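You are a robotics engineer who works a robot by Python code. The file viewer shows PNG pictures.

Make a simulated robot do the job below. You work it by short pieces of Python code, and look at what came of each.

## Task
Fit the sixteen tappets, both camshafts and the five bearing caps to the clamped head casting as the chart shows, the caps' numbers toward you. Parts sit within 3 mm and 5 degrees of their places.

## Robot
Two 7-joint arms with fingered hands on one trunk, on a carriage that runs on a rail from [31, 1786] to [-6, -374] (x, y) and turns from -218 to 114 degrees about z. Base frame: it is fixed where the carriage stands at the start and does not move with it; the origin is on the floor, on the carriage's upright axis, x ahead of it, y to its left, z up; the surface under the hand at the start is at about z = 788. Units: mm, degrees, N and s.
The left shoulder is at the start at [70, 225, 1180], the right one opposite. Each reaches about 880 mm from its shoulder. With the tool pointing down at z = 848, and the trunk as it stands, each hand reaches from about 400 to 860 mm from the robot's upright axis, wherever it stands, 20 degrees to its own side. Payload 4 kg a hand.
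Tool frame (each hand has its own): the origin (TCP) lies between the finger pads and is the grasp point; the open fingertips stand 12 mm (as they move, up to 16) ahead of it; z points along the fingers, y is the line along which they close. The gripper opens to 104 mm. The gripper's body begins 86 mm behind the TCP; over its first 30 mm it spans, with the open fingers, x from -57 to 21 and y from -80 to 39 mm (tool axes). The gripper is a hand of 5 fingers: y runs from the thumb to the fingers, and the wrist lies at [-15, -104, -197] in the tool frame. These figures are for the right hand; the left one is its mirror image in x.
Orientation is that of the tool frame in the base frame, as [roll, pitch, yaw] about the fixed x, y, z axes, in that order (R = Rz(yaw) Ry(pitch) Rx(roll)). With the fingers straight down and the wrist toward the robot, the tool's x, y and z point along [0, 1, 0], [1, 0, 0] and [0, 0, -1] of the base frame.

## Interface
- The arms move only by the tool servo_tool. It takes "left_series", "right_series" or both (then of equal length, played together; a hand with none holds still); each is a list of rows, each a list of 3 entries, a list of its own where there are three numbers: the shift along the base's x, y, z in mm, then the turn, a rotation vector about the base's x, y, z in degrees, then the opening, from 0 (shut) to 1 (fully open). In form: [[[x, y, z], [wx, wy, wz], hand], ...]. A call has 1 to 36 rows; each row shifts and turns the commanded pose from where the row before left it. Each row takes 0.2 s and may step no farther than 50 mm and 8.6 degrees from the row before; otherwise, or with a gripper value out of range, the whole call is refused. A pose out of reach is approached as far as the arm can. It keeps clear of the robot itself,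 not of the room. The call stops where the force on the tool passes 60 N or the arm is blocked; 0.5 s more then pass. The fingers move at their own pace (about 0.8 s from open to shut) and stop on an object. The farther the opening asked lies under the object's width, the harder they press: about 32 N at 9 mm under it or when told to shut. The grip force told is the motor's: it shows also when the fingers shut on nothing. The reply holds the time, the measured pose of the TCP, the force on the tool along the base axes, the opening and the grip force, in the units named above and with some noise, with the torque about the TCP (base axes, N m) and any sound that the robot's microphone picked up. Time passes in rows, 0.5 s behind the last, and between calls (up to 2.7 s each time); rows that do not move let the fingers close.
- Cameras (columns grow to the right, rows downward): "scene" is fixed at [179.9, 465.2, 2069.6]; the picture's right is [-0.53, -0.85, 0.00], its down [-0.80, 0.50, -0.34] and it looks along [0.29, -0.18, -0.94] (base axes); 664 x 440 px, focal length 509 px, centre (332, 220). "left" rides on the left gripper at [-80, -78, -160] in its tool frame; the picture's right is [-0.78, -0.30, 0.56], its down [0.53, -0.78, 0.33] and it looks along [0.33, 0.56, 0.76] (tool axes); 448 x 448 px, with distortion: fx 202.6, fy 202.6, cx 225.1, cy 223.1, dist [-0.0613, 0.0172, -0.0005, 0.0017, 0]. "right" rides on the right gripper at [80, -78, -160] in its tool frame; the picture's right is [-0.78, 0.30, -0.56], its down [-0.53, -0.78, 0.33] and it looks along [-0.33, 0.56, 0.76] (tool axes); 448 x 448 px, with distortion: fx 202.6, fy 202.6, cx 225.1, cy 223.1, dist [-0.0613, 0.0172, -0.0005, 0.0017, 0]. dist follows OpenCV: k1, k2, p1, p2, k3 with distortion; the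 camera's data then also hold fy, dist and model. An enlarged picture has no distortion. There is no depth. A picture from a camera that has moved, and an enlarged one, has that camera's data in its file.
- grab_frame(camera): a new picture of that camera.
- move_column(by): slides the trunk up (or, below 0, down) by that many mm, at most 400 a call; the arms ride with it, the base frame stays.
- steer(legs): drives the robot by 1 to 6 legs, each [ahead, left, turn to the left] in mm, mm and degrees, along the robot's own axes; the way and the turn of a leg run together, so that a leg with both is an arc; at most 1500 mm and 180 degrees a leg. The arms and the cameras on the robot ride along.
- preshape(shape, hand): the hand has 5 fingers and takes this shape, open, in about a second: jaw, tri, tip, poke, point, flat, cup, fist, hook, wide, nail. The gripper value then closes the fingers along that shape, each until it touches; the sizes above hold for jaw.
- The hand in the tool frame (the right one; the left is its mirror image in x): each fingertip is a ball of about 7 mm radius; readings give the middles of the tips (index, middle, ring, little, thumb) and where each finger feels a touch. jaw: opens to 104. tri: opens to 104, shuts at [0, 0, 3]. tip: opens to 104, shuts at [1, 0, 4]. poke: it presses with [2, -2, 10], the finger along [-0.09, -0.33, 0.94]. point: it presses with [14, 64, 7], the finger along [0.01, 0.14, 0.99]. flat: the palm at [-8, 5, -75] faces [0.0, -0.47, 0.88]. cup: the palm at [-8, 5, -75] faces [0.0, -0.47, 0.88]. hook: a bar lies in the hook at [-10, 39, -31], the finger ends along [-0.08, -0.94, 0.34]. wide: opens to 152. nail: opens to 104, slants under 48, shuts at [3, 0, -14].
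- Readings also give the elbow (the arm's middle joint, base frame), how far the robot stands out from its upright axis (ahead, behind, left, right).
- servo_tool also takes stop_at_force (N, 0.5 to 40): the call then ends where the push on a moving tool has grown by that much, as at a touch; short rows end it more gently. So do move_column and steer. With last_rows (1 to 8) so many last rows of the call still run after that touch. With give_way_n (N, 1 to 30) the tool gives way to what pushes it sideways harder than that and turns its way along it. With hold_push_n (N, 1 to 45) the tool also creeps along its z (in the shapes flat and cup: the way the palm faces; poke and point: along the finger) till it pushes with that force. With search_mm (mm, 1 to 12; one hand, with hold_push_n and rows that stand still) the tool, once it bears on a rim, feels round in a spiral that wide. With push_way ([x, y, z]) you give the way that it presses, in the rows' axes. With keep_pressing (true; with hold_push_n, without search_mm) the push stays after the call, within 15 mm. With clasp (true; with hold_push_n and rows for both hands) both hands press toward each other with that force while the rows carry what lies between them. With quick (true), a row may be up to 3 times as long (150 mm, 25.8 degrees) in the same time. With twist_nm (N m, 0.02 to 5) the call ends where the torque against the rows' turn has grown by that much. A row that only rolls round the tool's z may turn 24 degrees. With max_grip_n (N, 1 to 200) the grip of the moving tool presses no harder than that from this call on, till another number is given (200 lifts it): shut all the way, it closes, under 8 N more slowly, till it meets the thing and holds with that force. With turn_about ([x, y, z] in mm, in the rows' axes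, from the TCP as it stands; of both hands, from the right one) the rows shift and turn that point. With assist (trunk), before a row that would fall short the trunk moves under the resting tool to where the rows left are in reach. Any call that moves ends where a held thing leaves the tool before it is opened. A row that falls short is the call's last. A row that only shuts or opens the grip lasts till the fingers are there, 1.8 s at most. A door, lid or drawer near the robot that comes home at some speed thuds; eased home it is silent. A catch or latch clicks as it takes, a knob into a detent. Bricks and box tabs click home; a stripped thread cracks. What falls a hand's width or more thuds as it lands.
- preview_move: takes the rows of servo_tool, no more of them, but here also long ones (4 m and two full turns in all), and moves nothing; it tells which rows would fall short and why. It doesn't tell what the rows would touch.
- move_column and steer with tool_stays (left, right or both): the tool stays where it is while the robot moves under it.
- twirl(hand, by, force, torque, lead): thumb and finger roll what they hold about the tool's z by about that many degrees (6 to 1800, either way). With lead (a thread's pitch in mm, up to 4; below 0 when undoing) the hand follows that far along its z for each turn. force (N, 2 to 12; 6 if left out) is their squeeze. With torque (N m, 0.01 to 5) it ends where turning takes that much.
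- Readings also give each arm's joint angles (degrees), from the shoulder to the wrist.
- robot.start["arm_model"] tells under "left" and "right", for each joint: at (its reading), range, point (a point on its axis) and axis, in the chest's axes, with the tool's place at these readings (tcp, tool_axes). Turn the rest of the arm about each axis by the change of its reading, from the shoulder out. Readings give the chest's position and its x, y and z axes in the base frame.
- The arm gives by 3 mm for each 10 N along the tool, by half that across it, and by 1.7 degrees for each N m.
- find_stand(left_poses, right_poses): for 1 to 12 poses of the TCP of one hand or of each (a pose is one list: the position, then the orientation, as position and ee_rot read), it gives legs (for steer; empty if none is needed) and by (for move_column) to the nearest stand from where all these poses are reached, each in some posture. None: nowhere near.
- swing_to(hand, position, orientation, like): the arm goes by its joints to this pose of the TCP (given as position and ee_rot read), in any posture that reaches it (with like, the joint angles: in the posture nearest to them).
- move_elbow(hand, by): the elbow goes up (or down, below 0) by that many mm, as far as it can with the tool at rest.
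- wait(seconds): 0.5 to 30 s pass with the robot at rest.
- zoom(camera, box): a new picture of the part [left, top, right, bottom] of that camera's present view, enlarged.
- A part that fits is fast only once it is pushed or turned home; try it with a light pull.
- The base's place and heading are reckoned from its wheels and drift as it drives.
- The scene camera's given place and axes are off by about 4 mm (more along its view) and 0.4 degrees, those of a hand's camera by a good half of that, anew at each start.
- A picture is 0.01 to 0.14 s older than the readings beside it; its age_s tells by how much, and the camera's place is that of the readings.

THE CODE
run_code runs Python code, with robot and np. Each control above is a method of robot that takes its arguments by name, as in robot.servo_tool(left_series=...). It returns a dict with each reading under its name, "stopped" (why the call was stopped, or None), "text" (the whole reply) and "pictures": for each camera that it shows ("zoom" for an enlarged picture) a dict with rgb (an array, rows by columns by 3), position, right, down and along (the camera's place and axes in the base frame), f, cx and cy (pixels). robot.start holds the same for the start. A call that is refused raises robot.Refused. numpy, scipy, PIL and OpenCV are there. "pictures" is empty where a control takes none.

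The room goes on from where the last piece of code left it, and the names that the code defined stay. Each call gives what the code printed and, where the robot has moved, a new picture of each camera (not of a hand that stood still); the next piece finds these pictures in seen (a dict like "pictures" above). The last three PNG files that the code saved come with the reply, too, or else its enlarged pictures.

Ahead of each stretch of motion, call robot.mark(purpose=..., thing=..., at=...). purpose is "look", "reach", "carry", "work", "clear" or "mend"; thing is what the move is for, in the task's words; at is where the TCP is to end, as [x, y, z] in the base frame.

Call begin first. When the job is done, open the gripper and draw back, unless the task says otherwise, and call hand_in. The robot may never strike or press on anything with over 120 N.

Request:
begin()

```text
The code runs in /workdir/runs/start0.
time: 0.0
left_position: [517.9, 236.2, 1116.2]
left_ee_rot: [179.9, 0.0, 89.9]
left_contact_force: [0.3, -0.2, 0.1]
left_ft_torque: [-0.02, 0.0, 0.02]
left_grip_width: 103.6
left_grasp_force: 0.0
left_shape: jaw
left_fingertips: [[-6.0, 57.0, 3.3], [10.5, 59.6, 4.1], [27.9, 59.9, 0.0], [43.3, 58.0, -19.1], [-0.1, -59.3, 2.0]]
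left_joint angles: [74.4, 52.2, -44.6, 119.3, 63.9, -103.3, 51.5]
left_elbow: [285.0, 483.4, 1133.2]
right_position: [583.6, -200.8, 1166.1]
right_ee_rot: [180.0, 0.0, 90.0]
right_contact_force: [-0.7, 0.4, 0.0]
right_ft_torque: [0.0, 0.0, 0.04]
right_grip_width: 103.8
right_grasp_force: 0.1
right_shape: jaw
right_fingertips: [[6.3, 57.8, 2.5], [-11.2, 58.9, 4.5], [-28.0, 58.9, 0.0], [-42.2, 56.8, -18.7], [0.2, -58.8, 2.6]]
right_joint angles: [95.3, 44.8, -64.6, 101.7, -111.1, 96.0, -129.3]
right_elbow: [321.3, -450.1, 1210.5]
trunk travel left (down, up): [-675.0, 265.0]
robot x, y, heading: [-1.7, 1.2, 0.2]
stands out: [659.0, 228.0, 2008.0, 596.0]
chest position: [-0.8, -0.6, 1179.1]
chest axes: [[1.0, 0.0, 0.0], [0.0, 1.0, 0.0], [0.0, 0.0, 1.0]]
at 0 s; pictures: scene, right, left
```

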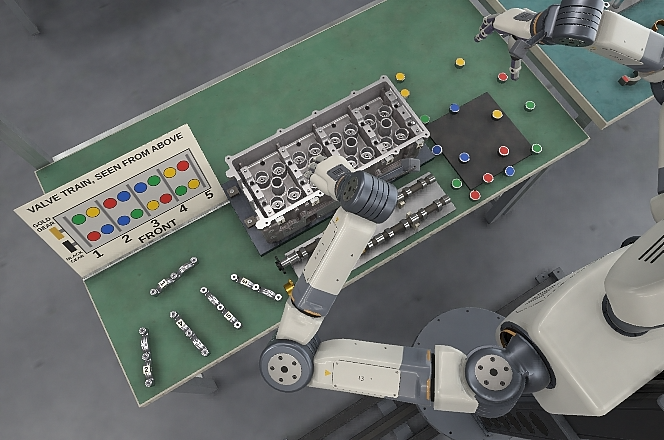

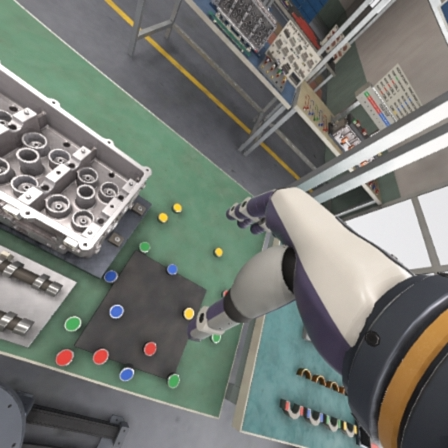

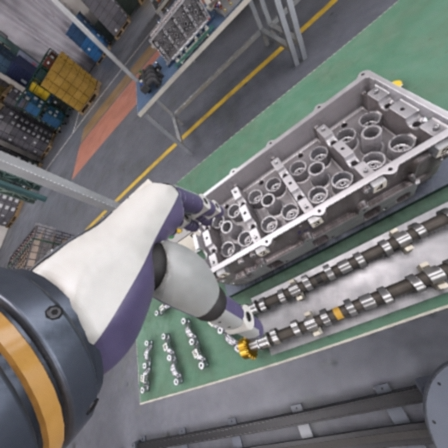

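```python
import numpy as np, cv2
from PIL import Image
print(robot.start.keys())
for k,v in robot.start['pictures'].items():
    print(k,{a:(b if a!='rgb' else b.shape) for a,b in v.items()})
print(robot.start['arm_model'])
def save(p,name,s=1):
    im=Image.fromarray(p['rgb'].astype(np.uint8))
    if s!=1: im=im.resize((int(im.width*s),int(im.height*s)),Image.LANCZOS)
    im.save(name)
z1=robot.zoom(camera='scene',box=[0,110,240,290]);
print(z1.keys()); print({a:(b if a!='rgb' else b.shape) for a,b in z1['pictures']['zoom'].items()})
z2=robot.zoom(camera='scene',box=[210,60,450,260]);
z3=robot.zoom(camera='scene',box=[380,40,580,220]);
save(z1['pictures']['zoom'],'a.png');save(z2['pictures']['zoom'],'b.png');save(z3['pictures']['zoom'],'c.png')
```

```text
dict_keys(['stopped', 'text', 'time', 'left_position', 'left_ee_rot', 'left_contact_force', 'left_ft_torque', 'left_grip_width', 'left_grasp_force', 'left_shape', 'left_fingertips', 'left_joint angles', 'left_elbow', 'right_position', 'right_ee_rot', 'right_contact_force', 'right_ft_torque', 'right_grip_width', 'right_grasp_force', 'right_shape', 'right_fingertips', 'right_joint angles', 'right_elbow', 'trunk travel left (down, up)', 'robot x, y, heading', 'stands out', 'chest position', 'chest axes', 'pictures', 'arm_model'])
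scene {'position': array([ 179.9,  465.2, 2069.6]), 'right': array([-0.5307, -0.8475,  0.    ]), 'down': array([-0.7966,  0.4988, -0.3416]), 'along': array([ 0.2895, -0.1813, -0.9399]), 'f': 508.8, 'cx': 332.0, 'cy': 220.0, 'age_s': 0.097, 'rgb': (440, 664, 3)}
right {'position': array([ 506.3, -121.3, 1327.9]), 'right': array([ 0.2953, -0.7763,  0.557 ]), 'down': array([-0.7777, -0.534 , -0.3318]), 'along': array([ 0.555 , -0.335 , -0.7614]), 'f': 202.6, 'cx': 225.1, 'cy': 223.1, 'fy': 202.6, 'dist': array([-0.0613,  0.0172, -0.0005,  0.0017,  0.    ]), 'model': 'radial', 'age_s': 0.066, 'rgb': (448, 448, 3)}
left {'position': array([ 438.6,  155.1, 1275.9]), 'right': array([-0.2949, -0.7771, -0.556 ]), 'down': array([-0.7774,  0.5335, -0.3333]), 'along': array([ 0.5556,  0.3339, -0.7615]), 'f': 202.6, 'cx': 225.1, 'cy': 223.1, 'fy': 202.6, 'dist': array([-0.0613,  0.0172, -0.0005,  0.0017,  0.    ]), 'model': 'radial', 'age_s': 0.093, 'rgb': (448, 448, 3)}
{'left': {'at': [74.42, 52.23, -44.6, 119.3, 63.89, -103.35, 51.55], 'range': [[-66.0, 170.0], [-23.0, 147.0], [-147.0, 147.0], [2.0, 144.0], [-164.0, 164.0], [-115.0, 115.0], [-172.0, 172.0]], 'point': [[70.0, 155.0, 0.0], [70.0, 225.0, 0.0], [130.1, 305.6, -16.8], [285.1, 485.2, -45.2], [337.7, 416.7, 13.4], [412.7, 250.9, 132.7], [445.8, 250.9, 88.8]], 'axis': [[0.0, -1.0, 0.0], [0.2686, 0.0, 0.9632], [-0.5899, -0.7905, 0.1645], [0.3535, -0.4361, -0.8276], [-0.3443, 0.7619, -0.5486], [-0.6254, -0.6219, -0.4713], [-0.6018, 0.0, 0.7986]], 'slides': [False, False, False, False, False, False, False], 'tcp': [517.1, 235.9, -64.5], 'tool_axes': [[-0.0001, 1.0, -0.0001], [1.0, 0.0001, 0.0], [0.0, -0.0001, -1.0]]}, 'right': {'at': [95.32, 44.83, -64.58, 101.65, -111.13, 96.05, -129.28], 'range': [[-66.0, 170.0], [-23.0, 147.0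], [-147.0, 147.0], [2.0, 144.0], [-164.0, 164.0], [-115.0, 115.0], [-172.0, 172.0]], 'point': [[70.0, -155.0, 0.0], [70.0, -225.0, 0.0], [142.0, -296.9, 6.7], [322.0, -451.9, 32.1], [383.2, -384.3, 82.8], [478.7, -216.8, 183.6], [511.8, -216.8, 139.7]], 'axis': [[0.0, -1.0, 0.0], [0.0928, 0.0, -0.9957], [0.7062, -0.705, 0.0658], [-0.3851, -0.3045, 0.8712], [0.4392, 0.7698, 0.4632], [-0.6183, 0.6331, -0.4658], [0.6019, 0.0002, -0.7986]], 'slides': [False, False, False, False, False, False, False], 'tcp': [583.2, -201.7, -13.7], 'tool_axes': [[-0.0001, 1.0, 0.0002], [1.0, 0.0001, 0.0001], [0.0001, 0.0002, -1.0]]}}
dict_keys(['stopped', 'text', '2.44 times; it has an f, cx and cy of its own', 'pictures'])
{'position': array([ 179.9,  465.2, 2069.6]), 'right': array([-0.5307, -0.8475,  0.    ]), 'down': array([-0.7966,  0.4988, -0.3416]), 'along': array([ 0.2895, -0.1813, -0.9399]), 'f': 1243.6, 'cx': 811.6, 'cy': 268.9, 'age_s': 0.097, 'rgb': (440, 664, 3)}
at 0 s; pictures: a.png, b.png, c.png
```

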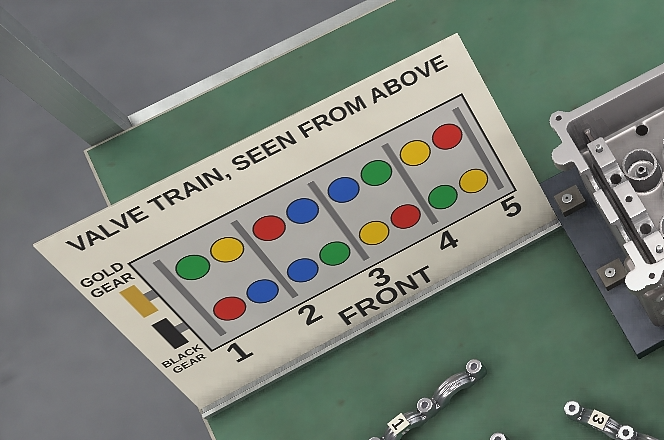

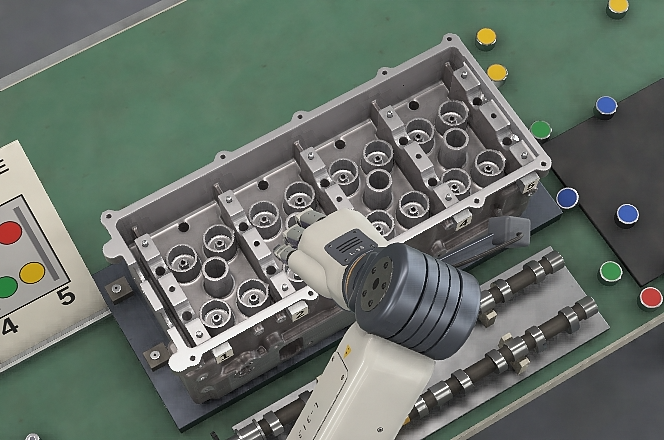

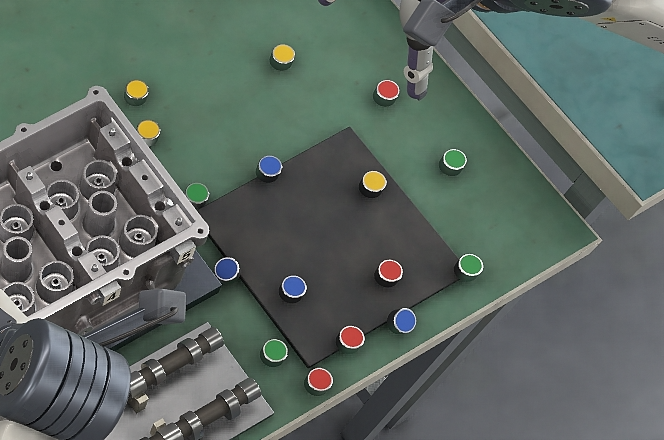

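```python
def zm(cam,box,name=None,s=1):
    p=robot.zoom(camera=cam,box=box)['pictures']['zoom']
    if name: save(p,name,s)
    return p
P={}
P['capsS']=zm('scene',[125,245,305,395],'a.png',1.5)
P['hl']=zm('scene',[215,130,335,240],'b.png',1.5)
P['hr']=zm('scene',[320,65,440,185],'c.png',1.5)
for k in P: print(k,P[k]['f'],P[k]['cx'],P[k]['cy'])
```

```text
capsS 1492.4 675.2 -73.3
hl 2035.1 560.0 360.0
hr 1865.5 156.0 568.3
at 0 s; pictures: a.png, b.png, c.png
```

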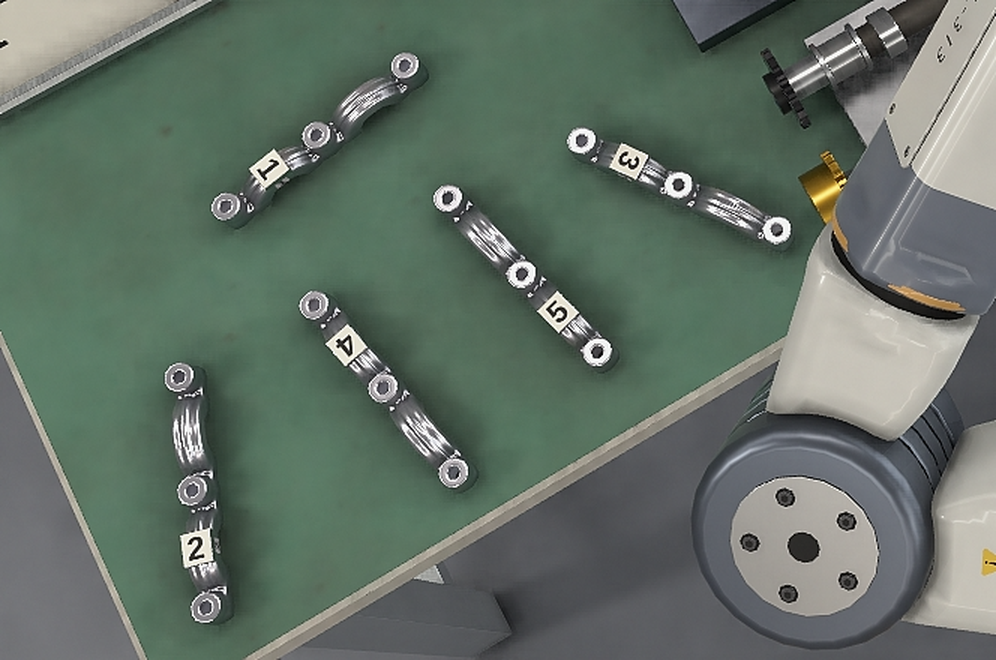

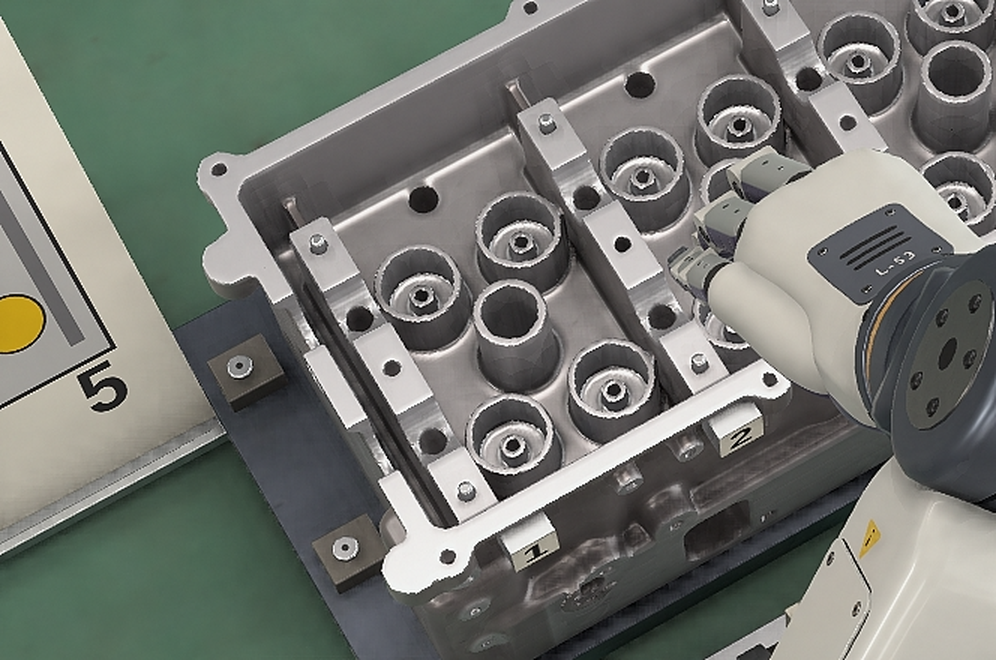

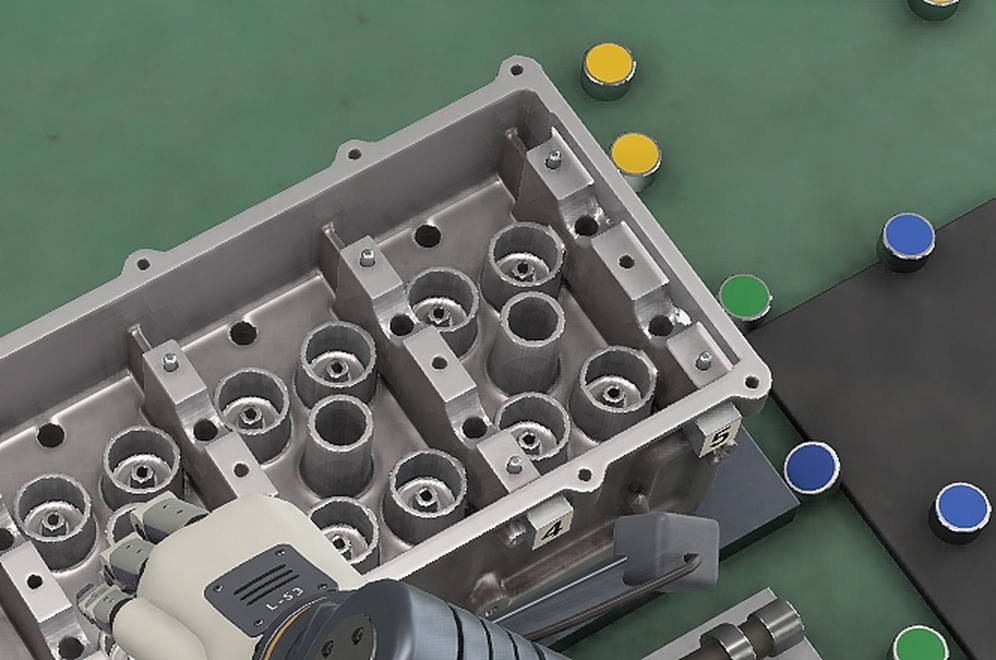

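```python
P['L1']=zm('left',[190,140,350,300],'a.png',2)
P['L2']=zm('left',[300,60,448,208],'b.png',2)
P['L3']=zm('left',[220,190,448,418],'c.png',2)
for k in ['L1','L2','L3']: print(k,{a:(b if a!='rgb' else b.shape) for a,b in P[k].items()})
```

```text
L1 {'position': array([ 438.6,  155.1, 1275.9]), 'right': array([-0.2949, -0.7771, -0.556 ]), 'down': array([-0.7774,  0.5335, -0.3333]), 'along': array([ 0.5556,  0.3339, -0.7615]), 'f': 552.2, 'cx': 97.7, 'cy': 232.5, 'age_s': 0.093, 'rgb': (448, 448, 3)}
L2 {'position': array([ 438.6,  155.1, 1275.9]), 'right': array([-0.2949, -0.7771, -0.556 ]), 'down': array([-0.7774,  0.5335, -0.3333]), 'along': array([ 0.5556,  0.3339, -0.7615]), 'f': 572.6, 'cx': -213.1, 'cy': 487.3, 'age_s': 0.093, 'rgb': (448, 448, 3)}
L3 {'position': array([ 438.6,  155.1, 1275.9]), 'right': array([-0.2949, -0.7771, -0.556 ]), 'down': array([-0.7774,  0.5335, -0.3333]), 'along': array([ 0.5556,  0.3339, -0.7615]), 'f': 378.2, 'cx': 10.8, 'cy': 64.5, 'age_s': 0.093, 'rgb': (448, 448, 3)}
at 0 s; pictures: a.png, b.png, c.png
```

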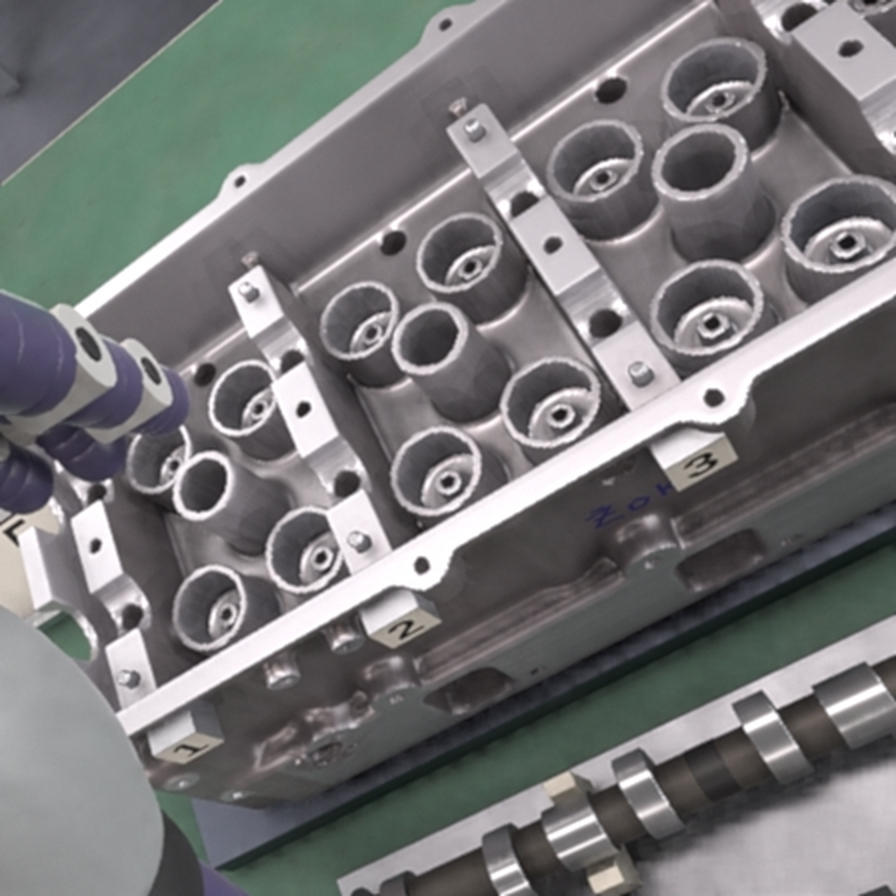

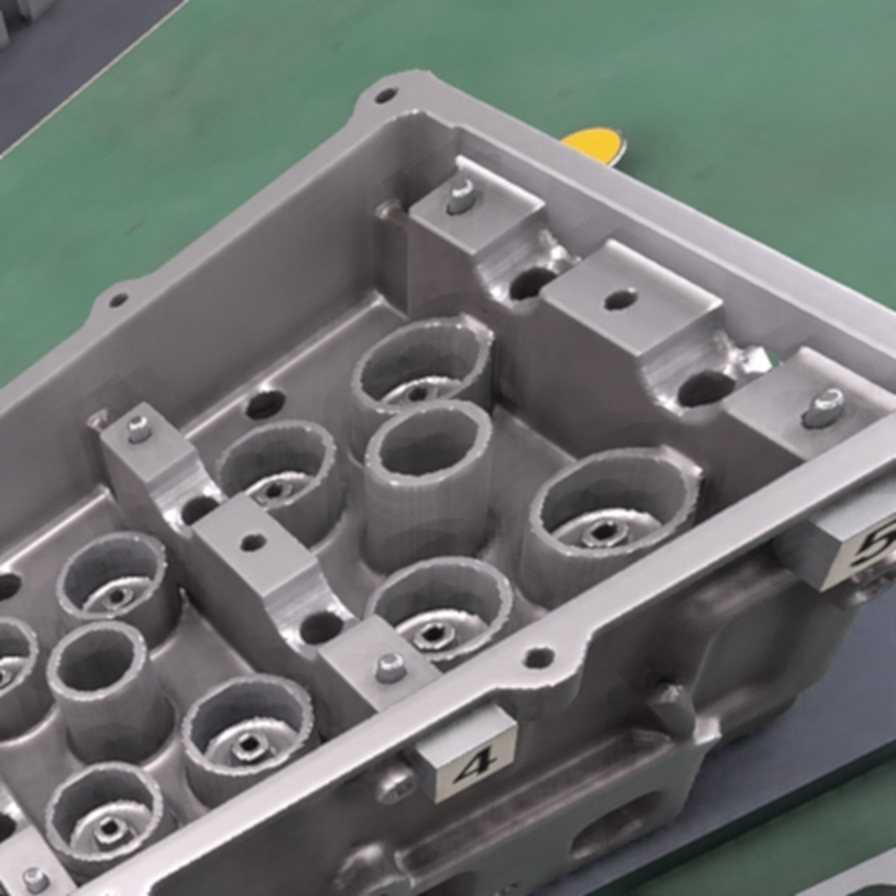

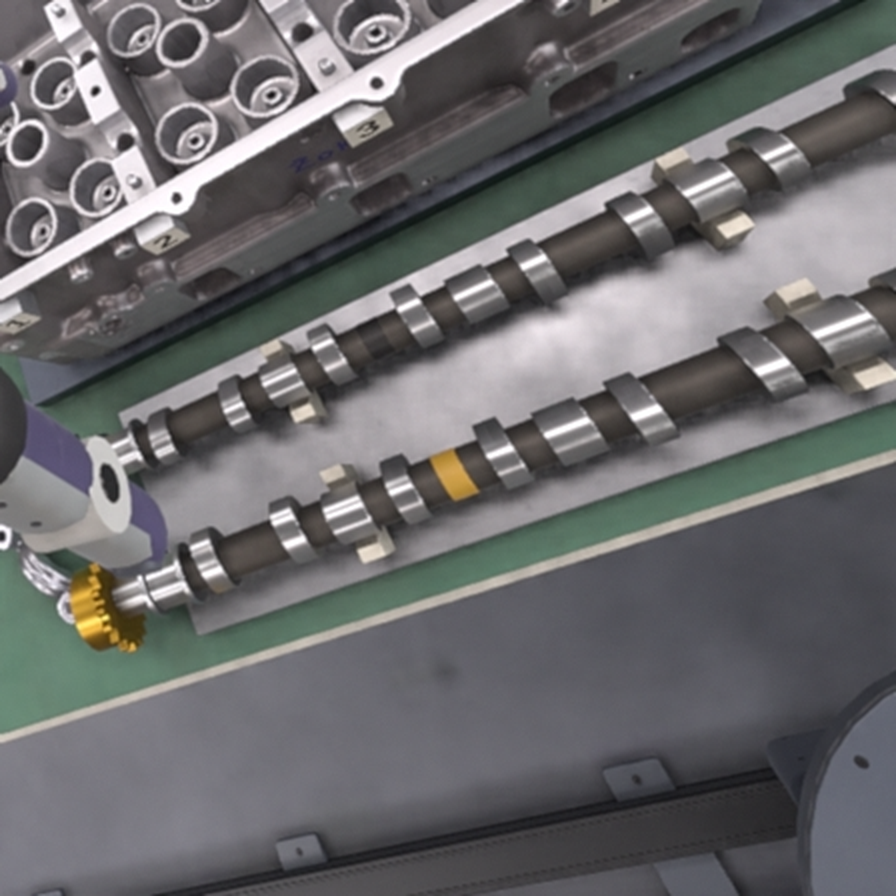

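```python
P['R1']=zm('right',[0,100,170,270],'a.png',2)
P['R2']=zm('right',[45,190,255,400],'b.png',2)
P['R3']=zm('right',[0,220,130,350],'c.png',2)
def ray(p,u,v):
    x=(u-p['cx'])/p['f']; y=(v-p['cy'])/p.get('fy',p['f'])
    if 'dist' in p and p['dist'] is not None:
        K=np.array([[p['f'],0,p['cx']],[0,p.get('fy',p['f']),p['cy']],[0,0,1]])
        q=cv2.undistortPoints(np.array([[[u,v]]],float),K,np.array(p['dist'],float))[0,0]; x,y=q
    d=x*np.array(p['right'])+y*np.array(p['down'])+np.array(p['along'])
    return np.array(p['position'],float),d/np.linalg.norm(d)
def atz(p,u,v,z):
    o,d=ray(p,u,v); return o+d*(z-o[2])/d[2]
def proj(p,X):
    X=np.atleast_2d(np.array(X,float))-p['position']
    x=X@p['right']/(X@p['along']); y=X@p['down']/(X@p['along'])
    if 'dist' in p and p['dist'] is not None:
        k1,k2,p1,p2,k3=p['dist']; r2=x*x+y*y; g=1+k1*r2+k2*r2*r2+k3*r2**3
        x,y=x*g+2*p1*x*y+p2*(r2+2*x*x), y*g+p1*(r2+2*y*y)+2*p2*x*y
    return np.stack([p['cx']+p['f']*x,p['cy']+p.get('fy',p['f'])*y],1)
def tri(obs):
    A=np.zeros((3,3));b=np.zeros(3);R=[]
    for p,u,v in obs:
        o,d=ray(p,u,v);M=np.eye(3)-np.outer(d,d);A+=M;b+=M@o;R.append((o,M))
    X=np.linalg.solve(A,b)
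    return X,[round(float(np.linalg.norm(M@(X-o))),1) for o,M in R]
np.set_printoptions(precision=1,suppress=True,linewidth=160)
```

```text
at 0 s; pictures: a.png, b.png, c.png
```

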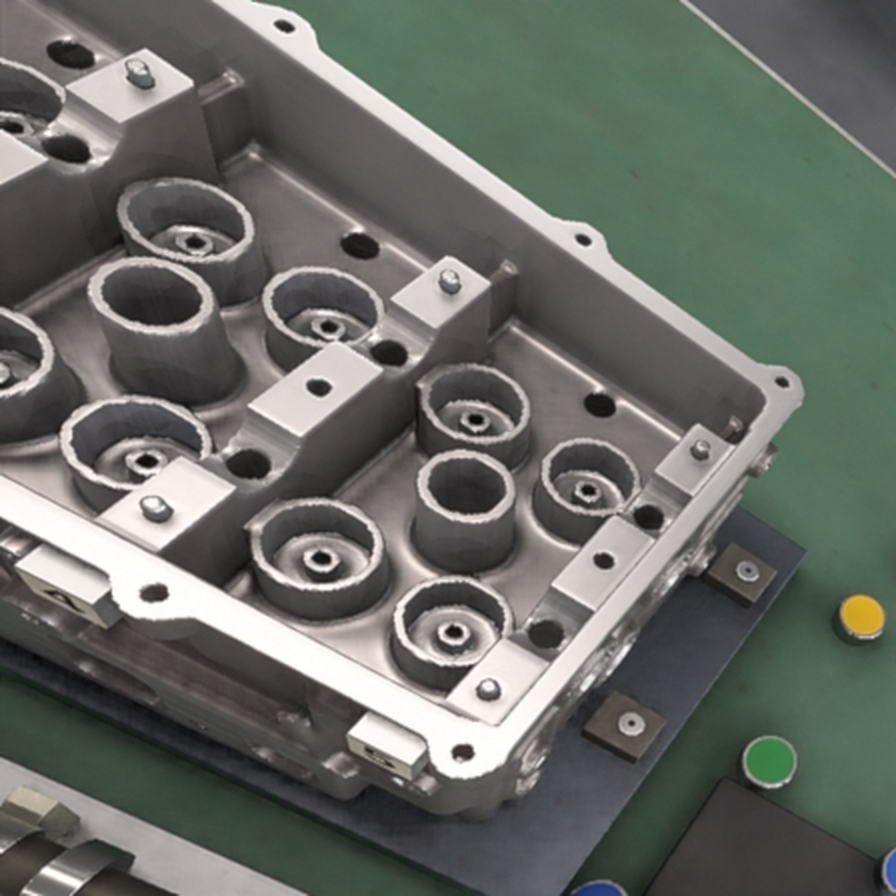

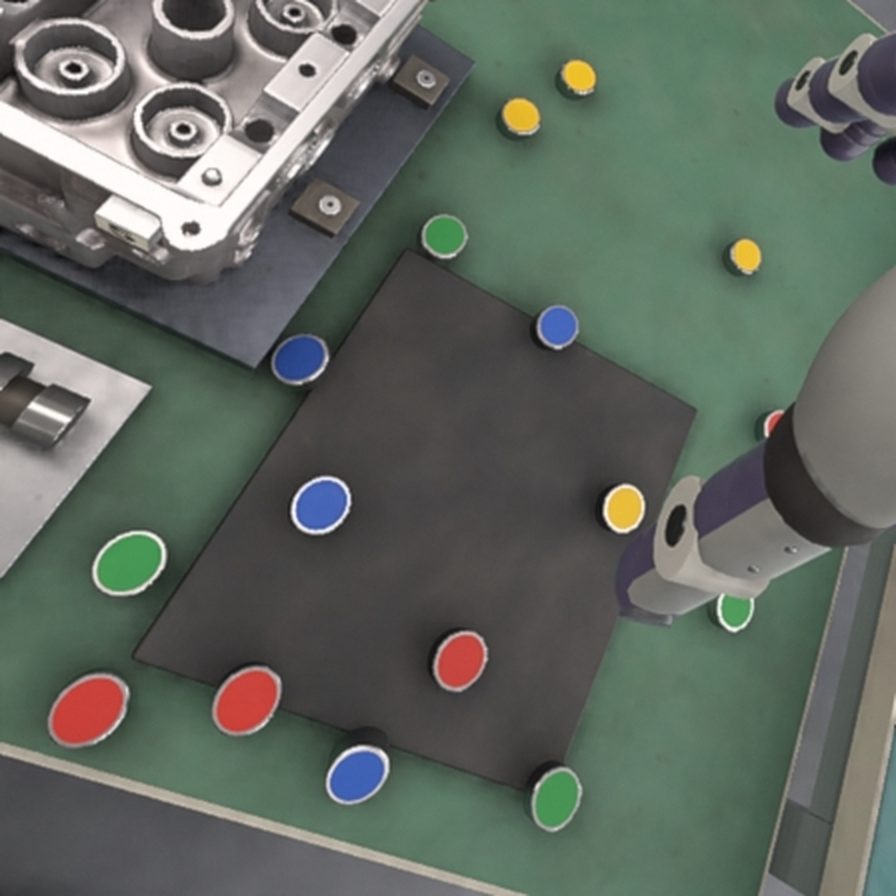

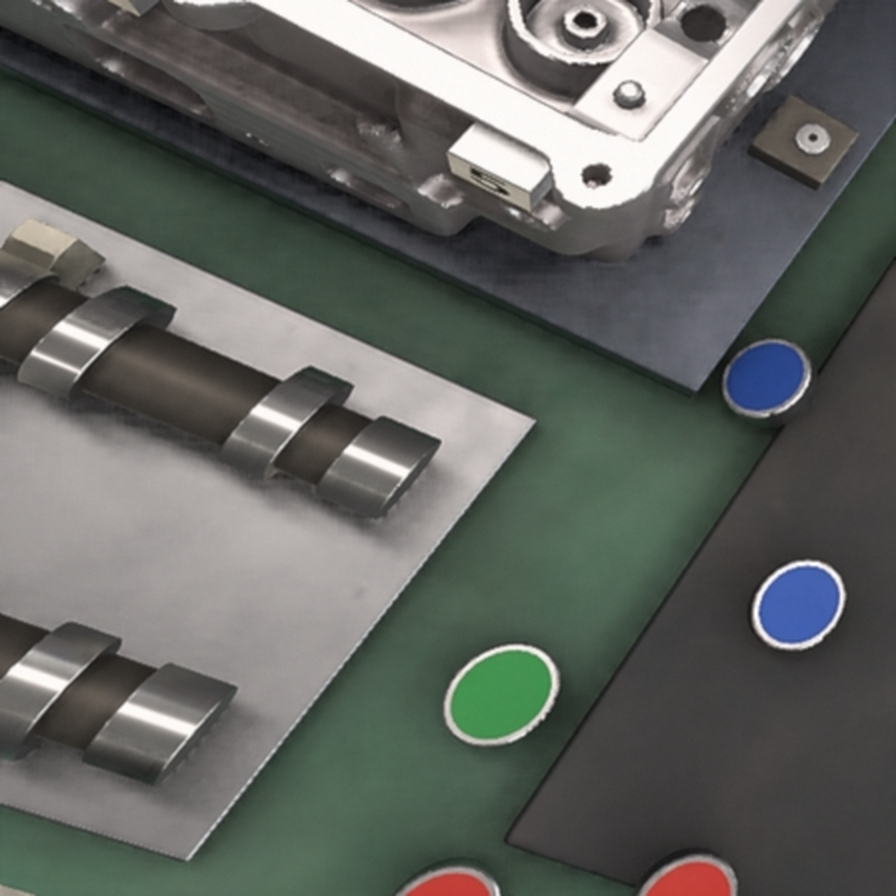

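```python
SC={'hr':1.5,'hl':1.5,'capsS':1.5,'L1':2,'L2':2,'L3':2,'R1':2,'R2':2,'R3':2}
OB={
'cBR':{'hr':(516,69),'R1':(782,382),'L2':(386,95)},
'cFR':{'hr':(751,382),'R1':(462,752)},
'rF4':{'hr':(585,474),'R1':(153,593),'L2':(539,657)},
'rB4':{'hr':(354,154),'R1':(583,240),'L2':(118,300)},
'rB3':{'hr':(143,264),'R1':(284,26),'L1':(446,24)},
'rB2':{'hl':(530,8),'L1':(239,181)},
'rF2':{'hl':(769,379),'L1':(421,566)},
'w5':{'hr':(626,262),'R1':(604,561),'L2':(621,298)},
'w4':{'hr':(439,363),'R1':(319,387),'L2':(252,542)},
'w3':{'hr':(240,470),'L1':(553,244)},
'w2':{'hl':(622,244),'L1':(304,408)},
'w1':{'hl':(392,367),'L1':(96,545)},
'B8':{'hr':(522,257),'R1':(589,477),'L2':(421,367)},
'B7':{'hr':(440,303),'R1':(474,402),'L2':(277,468)},
'B6':{'hr':(338,357),'R1':(323,307),'L2':(113,573)},
'B5':{'hr':(252,403),'R1':(186,220),'L1':(596,165)},
'B4':{'hl':(738,114),'L1':(458,254)},
'B3':{'hl':(642,166),'L1':(359,322)},
'B2':{'hl':(519,231),'L1':(245,399)},
'B1':{'hl':(417,284),'L1':(159,458)},
'F8':{'hr':(617,381),'R1':(452,623),'L2':(612,502)},
'F7':{'hr':(532,426),'R1':(319,545),'L2':(438,610)},
'F6':{'hr':(427,484),'R1':(137,441),'L2':(248,727)},
'F5':{'hr':(342,531),'L2':(105,811)},
'F2':{'hl':(611,378),'L1':(307,549)},
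'F1':{'hl':(510,433),'L1':(209,608)},
'T4':{'hr':(532,319),'R1':(465,485),'L2':(428,444)},
'T3':{'hr':(340,423),'R1':(151,296),'L2':(96,661)},
'T1':{'hl':(510,313),'L1':(201,486)},
'p5B':{'hr':(553,156),'R1':(701,447),'L2':(462,187)},
'p5F':{'hr':(704,357),'R1':(488,687),'L2':(828,400)},
'p4B':{'hr':(367,255),'R1':(449,277),'L2':(138,423)},
'p4F':{'hr':(514,462),'R1':(152,504),'L2':(389,662)},
'y1':{'hr':(609,63),'R2':(578,77)},
'y2':{'hr':(636,153),'R2':(521,116)},
'g1':{'hr':(745,296),'R2':(444,236)},
'b1':{'hr':(909,235),'R2':(557,327)},
'b2':{'hr':(813,467),'R2':(300,359)},
'b3':{'hr':(963,506),'R2':(321,505)},
}
for k,o in OB.items():
    X,r=tri([(P[c],u/SC[c],v/SC[c]) for c,(u,v) in o.items()]); print(k,X,r)
```

```text
cBR [787.8 -75.3 944.4] [3.5, 2.6, 1.5]
cFR [590.3 -70.  950.3] [2.2, 2.2]
rF4 [591.4  20.  948.4] [3.1, 1.0, 2.2]
rB4 [789.5  15.7 944.3] [3.0, 2.1, 1.3]
rB3 [791.5 131.  944.6] [2.7, 1.6, 1.5]
rB2 [795.7 233.4 942.7] [1.8, 1.8]
rF2 [596.6 236.7 944.9] [2.7, 2.7]
w5 [677.5 -64.6 934.7] [3.4, 1.8, 1.7]
w4 [679.8  39.1 934.1] [3.0, 1.3, 1.8]
w3 [688.1 144.1 923.7] [1.7, 1.7]
w2 [686.1 253.8 930.4] [2.2, 2.2]
w1 [686.5 361.  933.3] [2.6, 2.6]
B8 [717.1 -36.7 908.9] [3.8, 1.9, 2.5]
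B7 [717.3  10.9 909.5] [3.1, 1.1, 3.1]
B6 [718.6  67.9 910.3] [2.7, 1.3, 2.1]
B5 [719.8 116.1 908.5] [3.0, 0.9, 2.7]
B4 [725.8 175.3 902.3] [1.8, 1.8]
B3 [724.5 223.5 905.1] [2.1, 2.1]
B2 [724.9 283.1 906.5] [2.3, 2.3]
B1 [725.3 331.7 907.4] [2.8, 2.8]
F8 [637.  -35.4 911.5] [3.5, 1.9, 1.6]
F7 [638.7  11.7 910.6] [3.6, 1.1, 2.5]
F6 [639.9  69.7 910.4] [3.3, 0.7, 3.2]
F5 [646.8 113.8 898.1] [2.3, 2.3]
F2 [645.7 284.2 907.1] [2.7, 2.7]
F1 [645.  332.1 910.5] [2.9, 2.9]
T4 [677.8 -12.3 928.7] [3.6, 1.4, 2.4]
T3 [680.2  92.6 927.7] [3.3, 1.3, 2.3]
T1 [684.3 308.  928.5] [2.3, 2.3]
p5B [740.8 -66.  939.4] [3.6, 2.5, 1.6]
p5F [613.8 -62.9 941.9] [3.6, 1.5, 2.2]
p4B [743.   37.8 938.8] [3.0, 1.8, 1.8]
p4F [616.2  40.7 940.9] [3.1, 1.1, 2.1]
y1 [ 843.4 -189.6  797.5] [4.4, 4.4]
y2 [ 787.3 -168.   802.1] [3.9, 3.9]
g1 [ 684.2 -164.7  807.7] [3.5, 3.5]
b1 [ 662.9 -250.9  821.8] [3.7, 3.7]
b2 [ 584.6 -133.5  814.4] [2.3, 2.3]
b3 [ 525.5 -180.6  821.9] [2.0, 2.0]
at 0 s; pictures: none, as the robot has not moved
```

```python
import time
def cur(cam): return robot.grab_frame(camera=cam)['pictures'][cam]
def zat(cam,X,half,base=None):
    b=base if base is not None else cur(cam)
    u,v=proj(b,X)[0]
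    H,W=b['rgb'].shape[:2]
    hw=half*W/H
    u=min(max(u,hw),W-hw); v=min(max(v,half),H-half)
    return robot.zoom(camera=cam,box=[float(u-hw),float(v-half),float(u+hw),float(v+half)])['pictures']['zoom']
t=time.time()
a=zat('right',[660,-20,909],37.5); b=zat('right',[810,-180,805],37.5); c=zat('scene',[660,-300,805],37)
print(time.time()-t, a['f'],b['f'],c['f'])
save(a,'a.png',2);save(b,'b.png',2);save(c,'c.png',1.5)
P['Ra']=a;P['Rb']=b;P['Sc']=c
print(a['position'],b['position'],a['right']*1000,b['right']*1000)
```

```text
6.991672992706299 1108.6 1185.8 3024.4
[ 506.3 -121.3 1327.9] [ 506.3 -121.3 1327.9] [ 295.3 -776.3  557. ] [ 295.3 -776.3  557. ]
at 0 s; pictures: a.png, b.png, c.png
```

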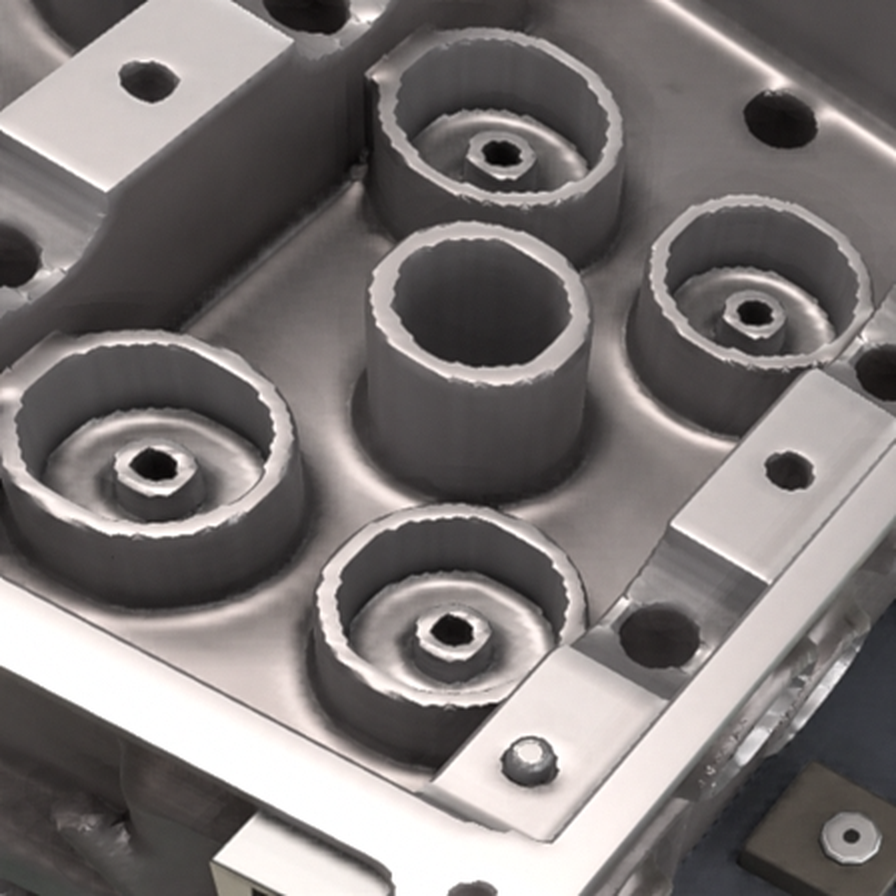

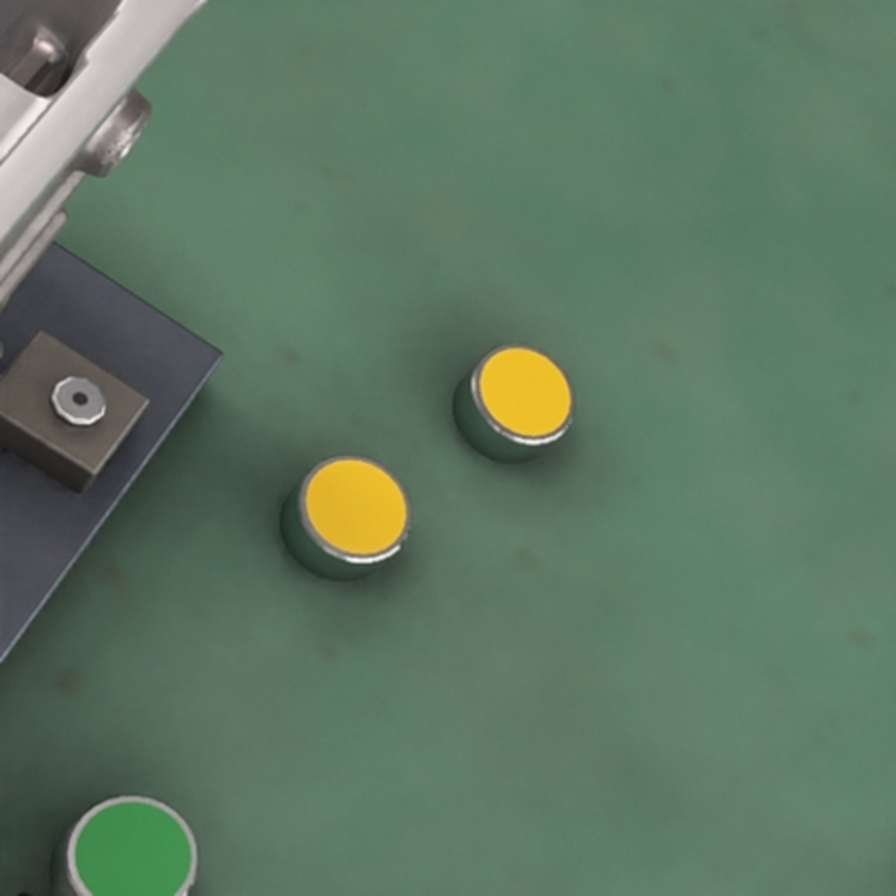

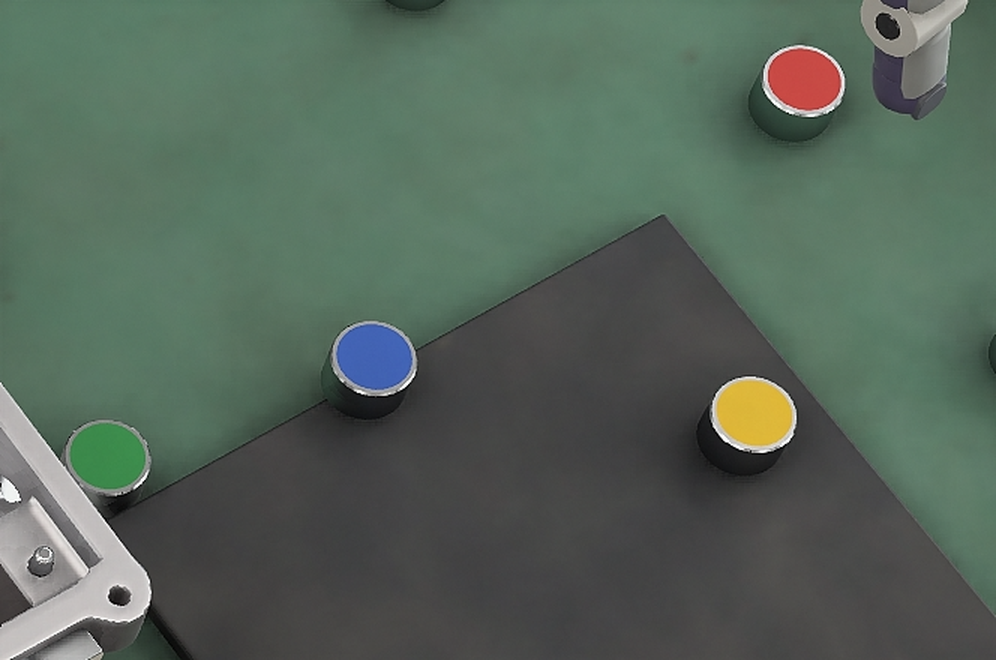

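```python
def ortho(p,cx,cy,z,half,res=None,grid=10,name=None,hy=None):
    # top view: up = +x, left = +y
    hy=hy or half
    res=res or 900/(2*max(half,hy))
    n=int(2*half*res); m=int(2*hy*res)
    xs=cx+half-(np.arange(n)+.5)/res; ys=cy+hy-(np.arange(m)+.5)/res
    Xg,Yg=np.meshgrid(xs,ys,indexing='ij')
    uv=proj(p,np.stack([Xg.ravel(),Yg.ravel(),np.full(Xg.size,z)],1)).reshape(n,m,2).astype(np.float32)-0.5
    im=cv2.remap(np.ascontiguousarray(p['rgb']).astype(np.uint8),uv[...,0],uv[...,1],cv2.INTER_CUBIC)
    if grid:
        ov=im.copy()
        for x in np.arange(np.ceil((cx-half)/grid)*grid,cx+half,grid):
            r=int((cx+half-x)*res); cv2.line(ov,(0,r),(m,r),(0,255,255),1)
        for y in np.arange(np.ceil((cy-hy)/grid)*grid,cy+hy,grid):
            c=int((cy+hy-y)*res); cv2.line(ov,(c,0),(c,n),(0,255,255),1)
        im=cv2.addWeighted(im,.75,ov,.25,0)
        for x in np.arange(np.ceil((cx-half)/grid)*grid,cx+half,grid):
            r=int((cx+half-x)*res); cv2.putText(im,'%d'%x,(2,r+4),0,.4,(255,255,0),1,cv2.LINE_AA)
        for y in np.arange(np.ceil((cy-hy)/grid)*grid,cy+hy,grid):
            c=int((cy+hy-y)*res); cv2.putText(im,'%d'%y,(c-14,12),0,.4,(255,255,0),1,cv2.LINE_AA)
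    if name: Image.fromarray(im).save(name)
    return im
ortho(P['Ra'],660,-15,909,75,name='a.png');ortho(P['Ra'],660,-15,934,75,name='b.png');ortho(P['Rb'],780,-180,812,60,name='c.png');
```

```text
at 0 s; pictures: a.png, b.png, c.png
```

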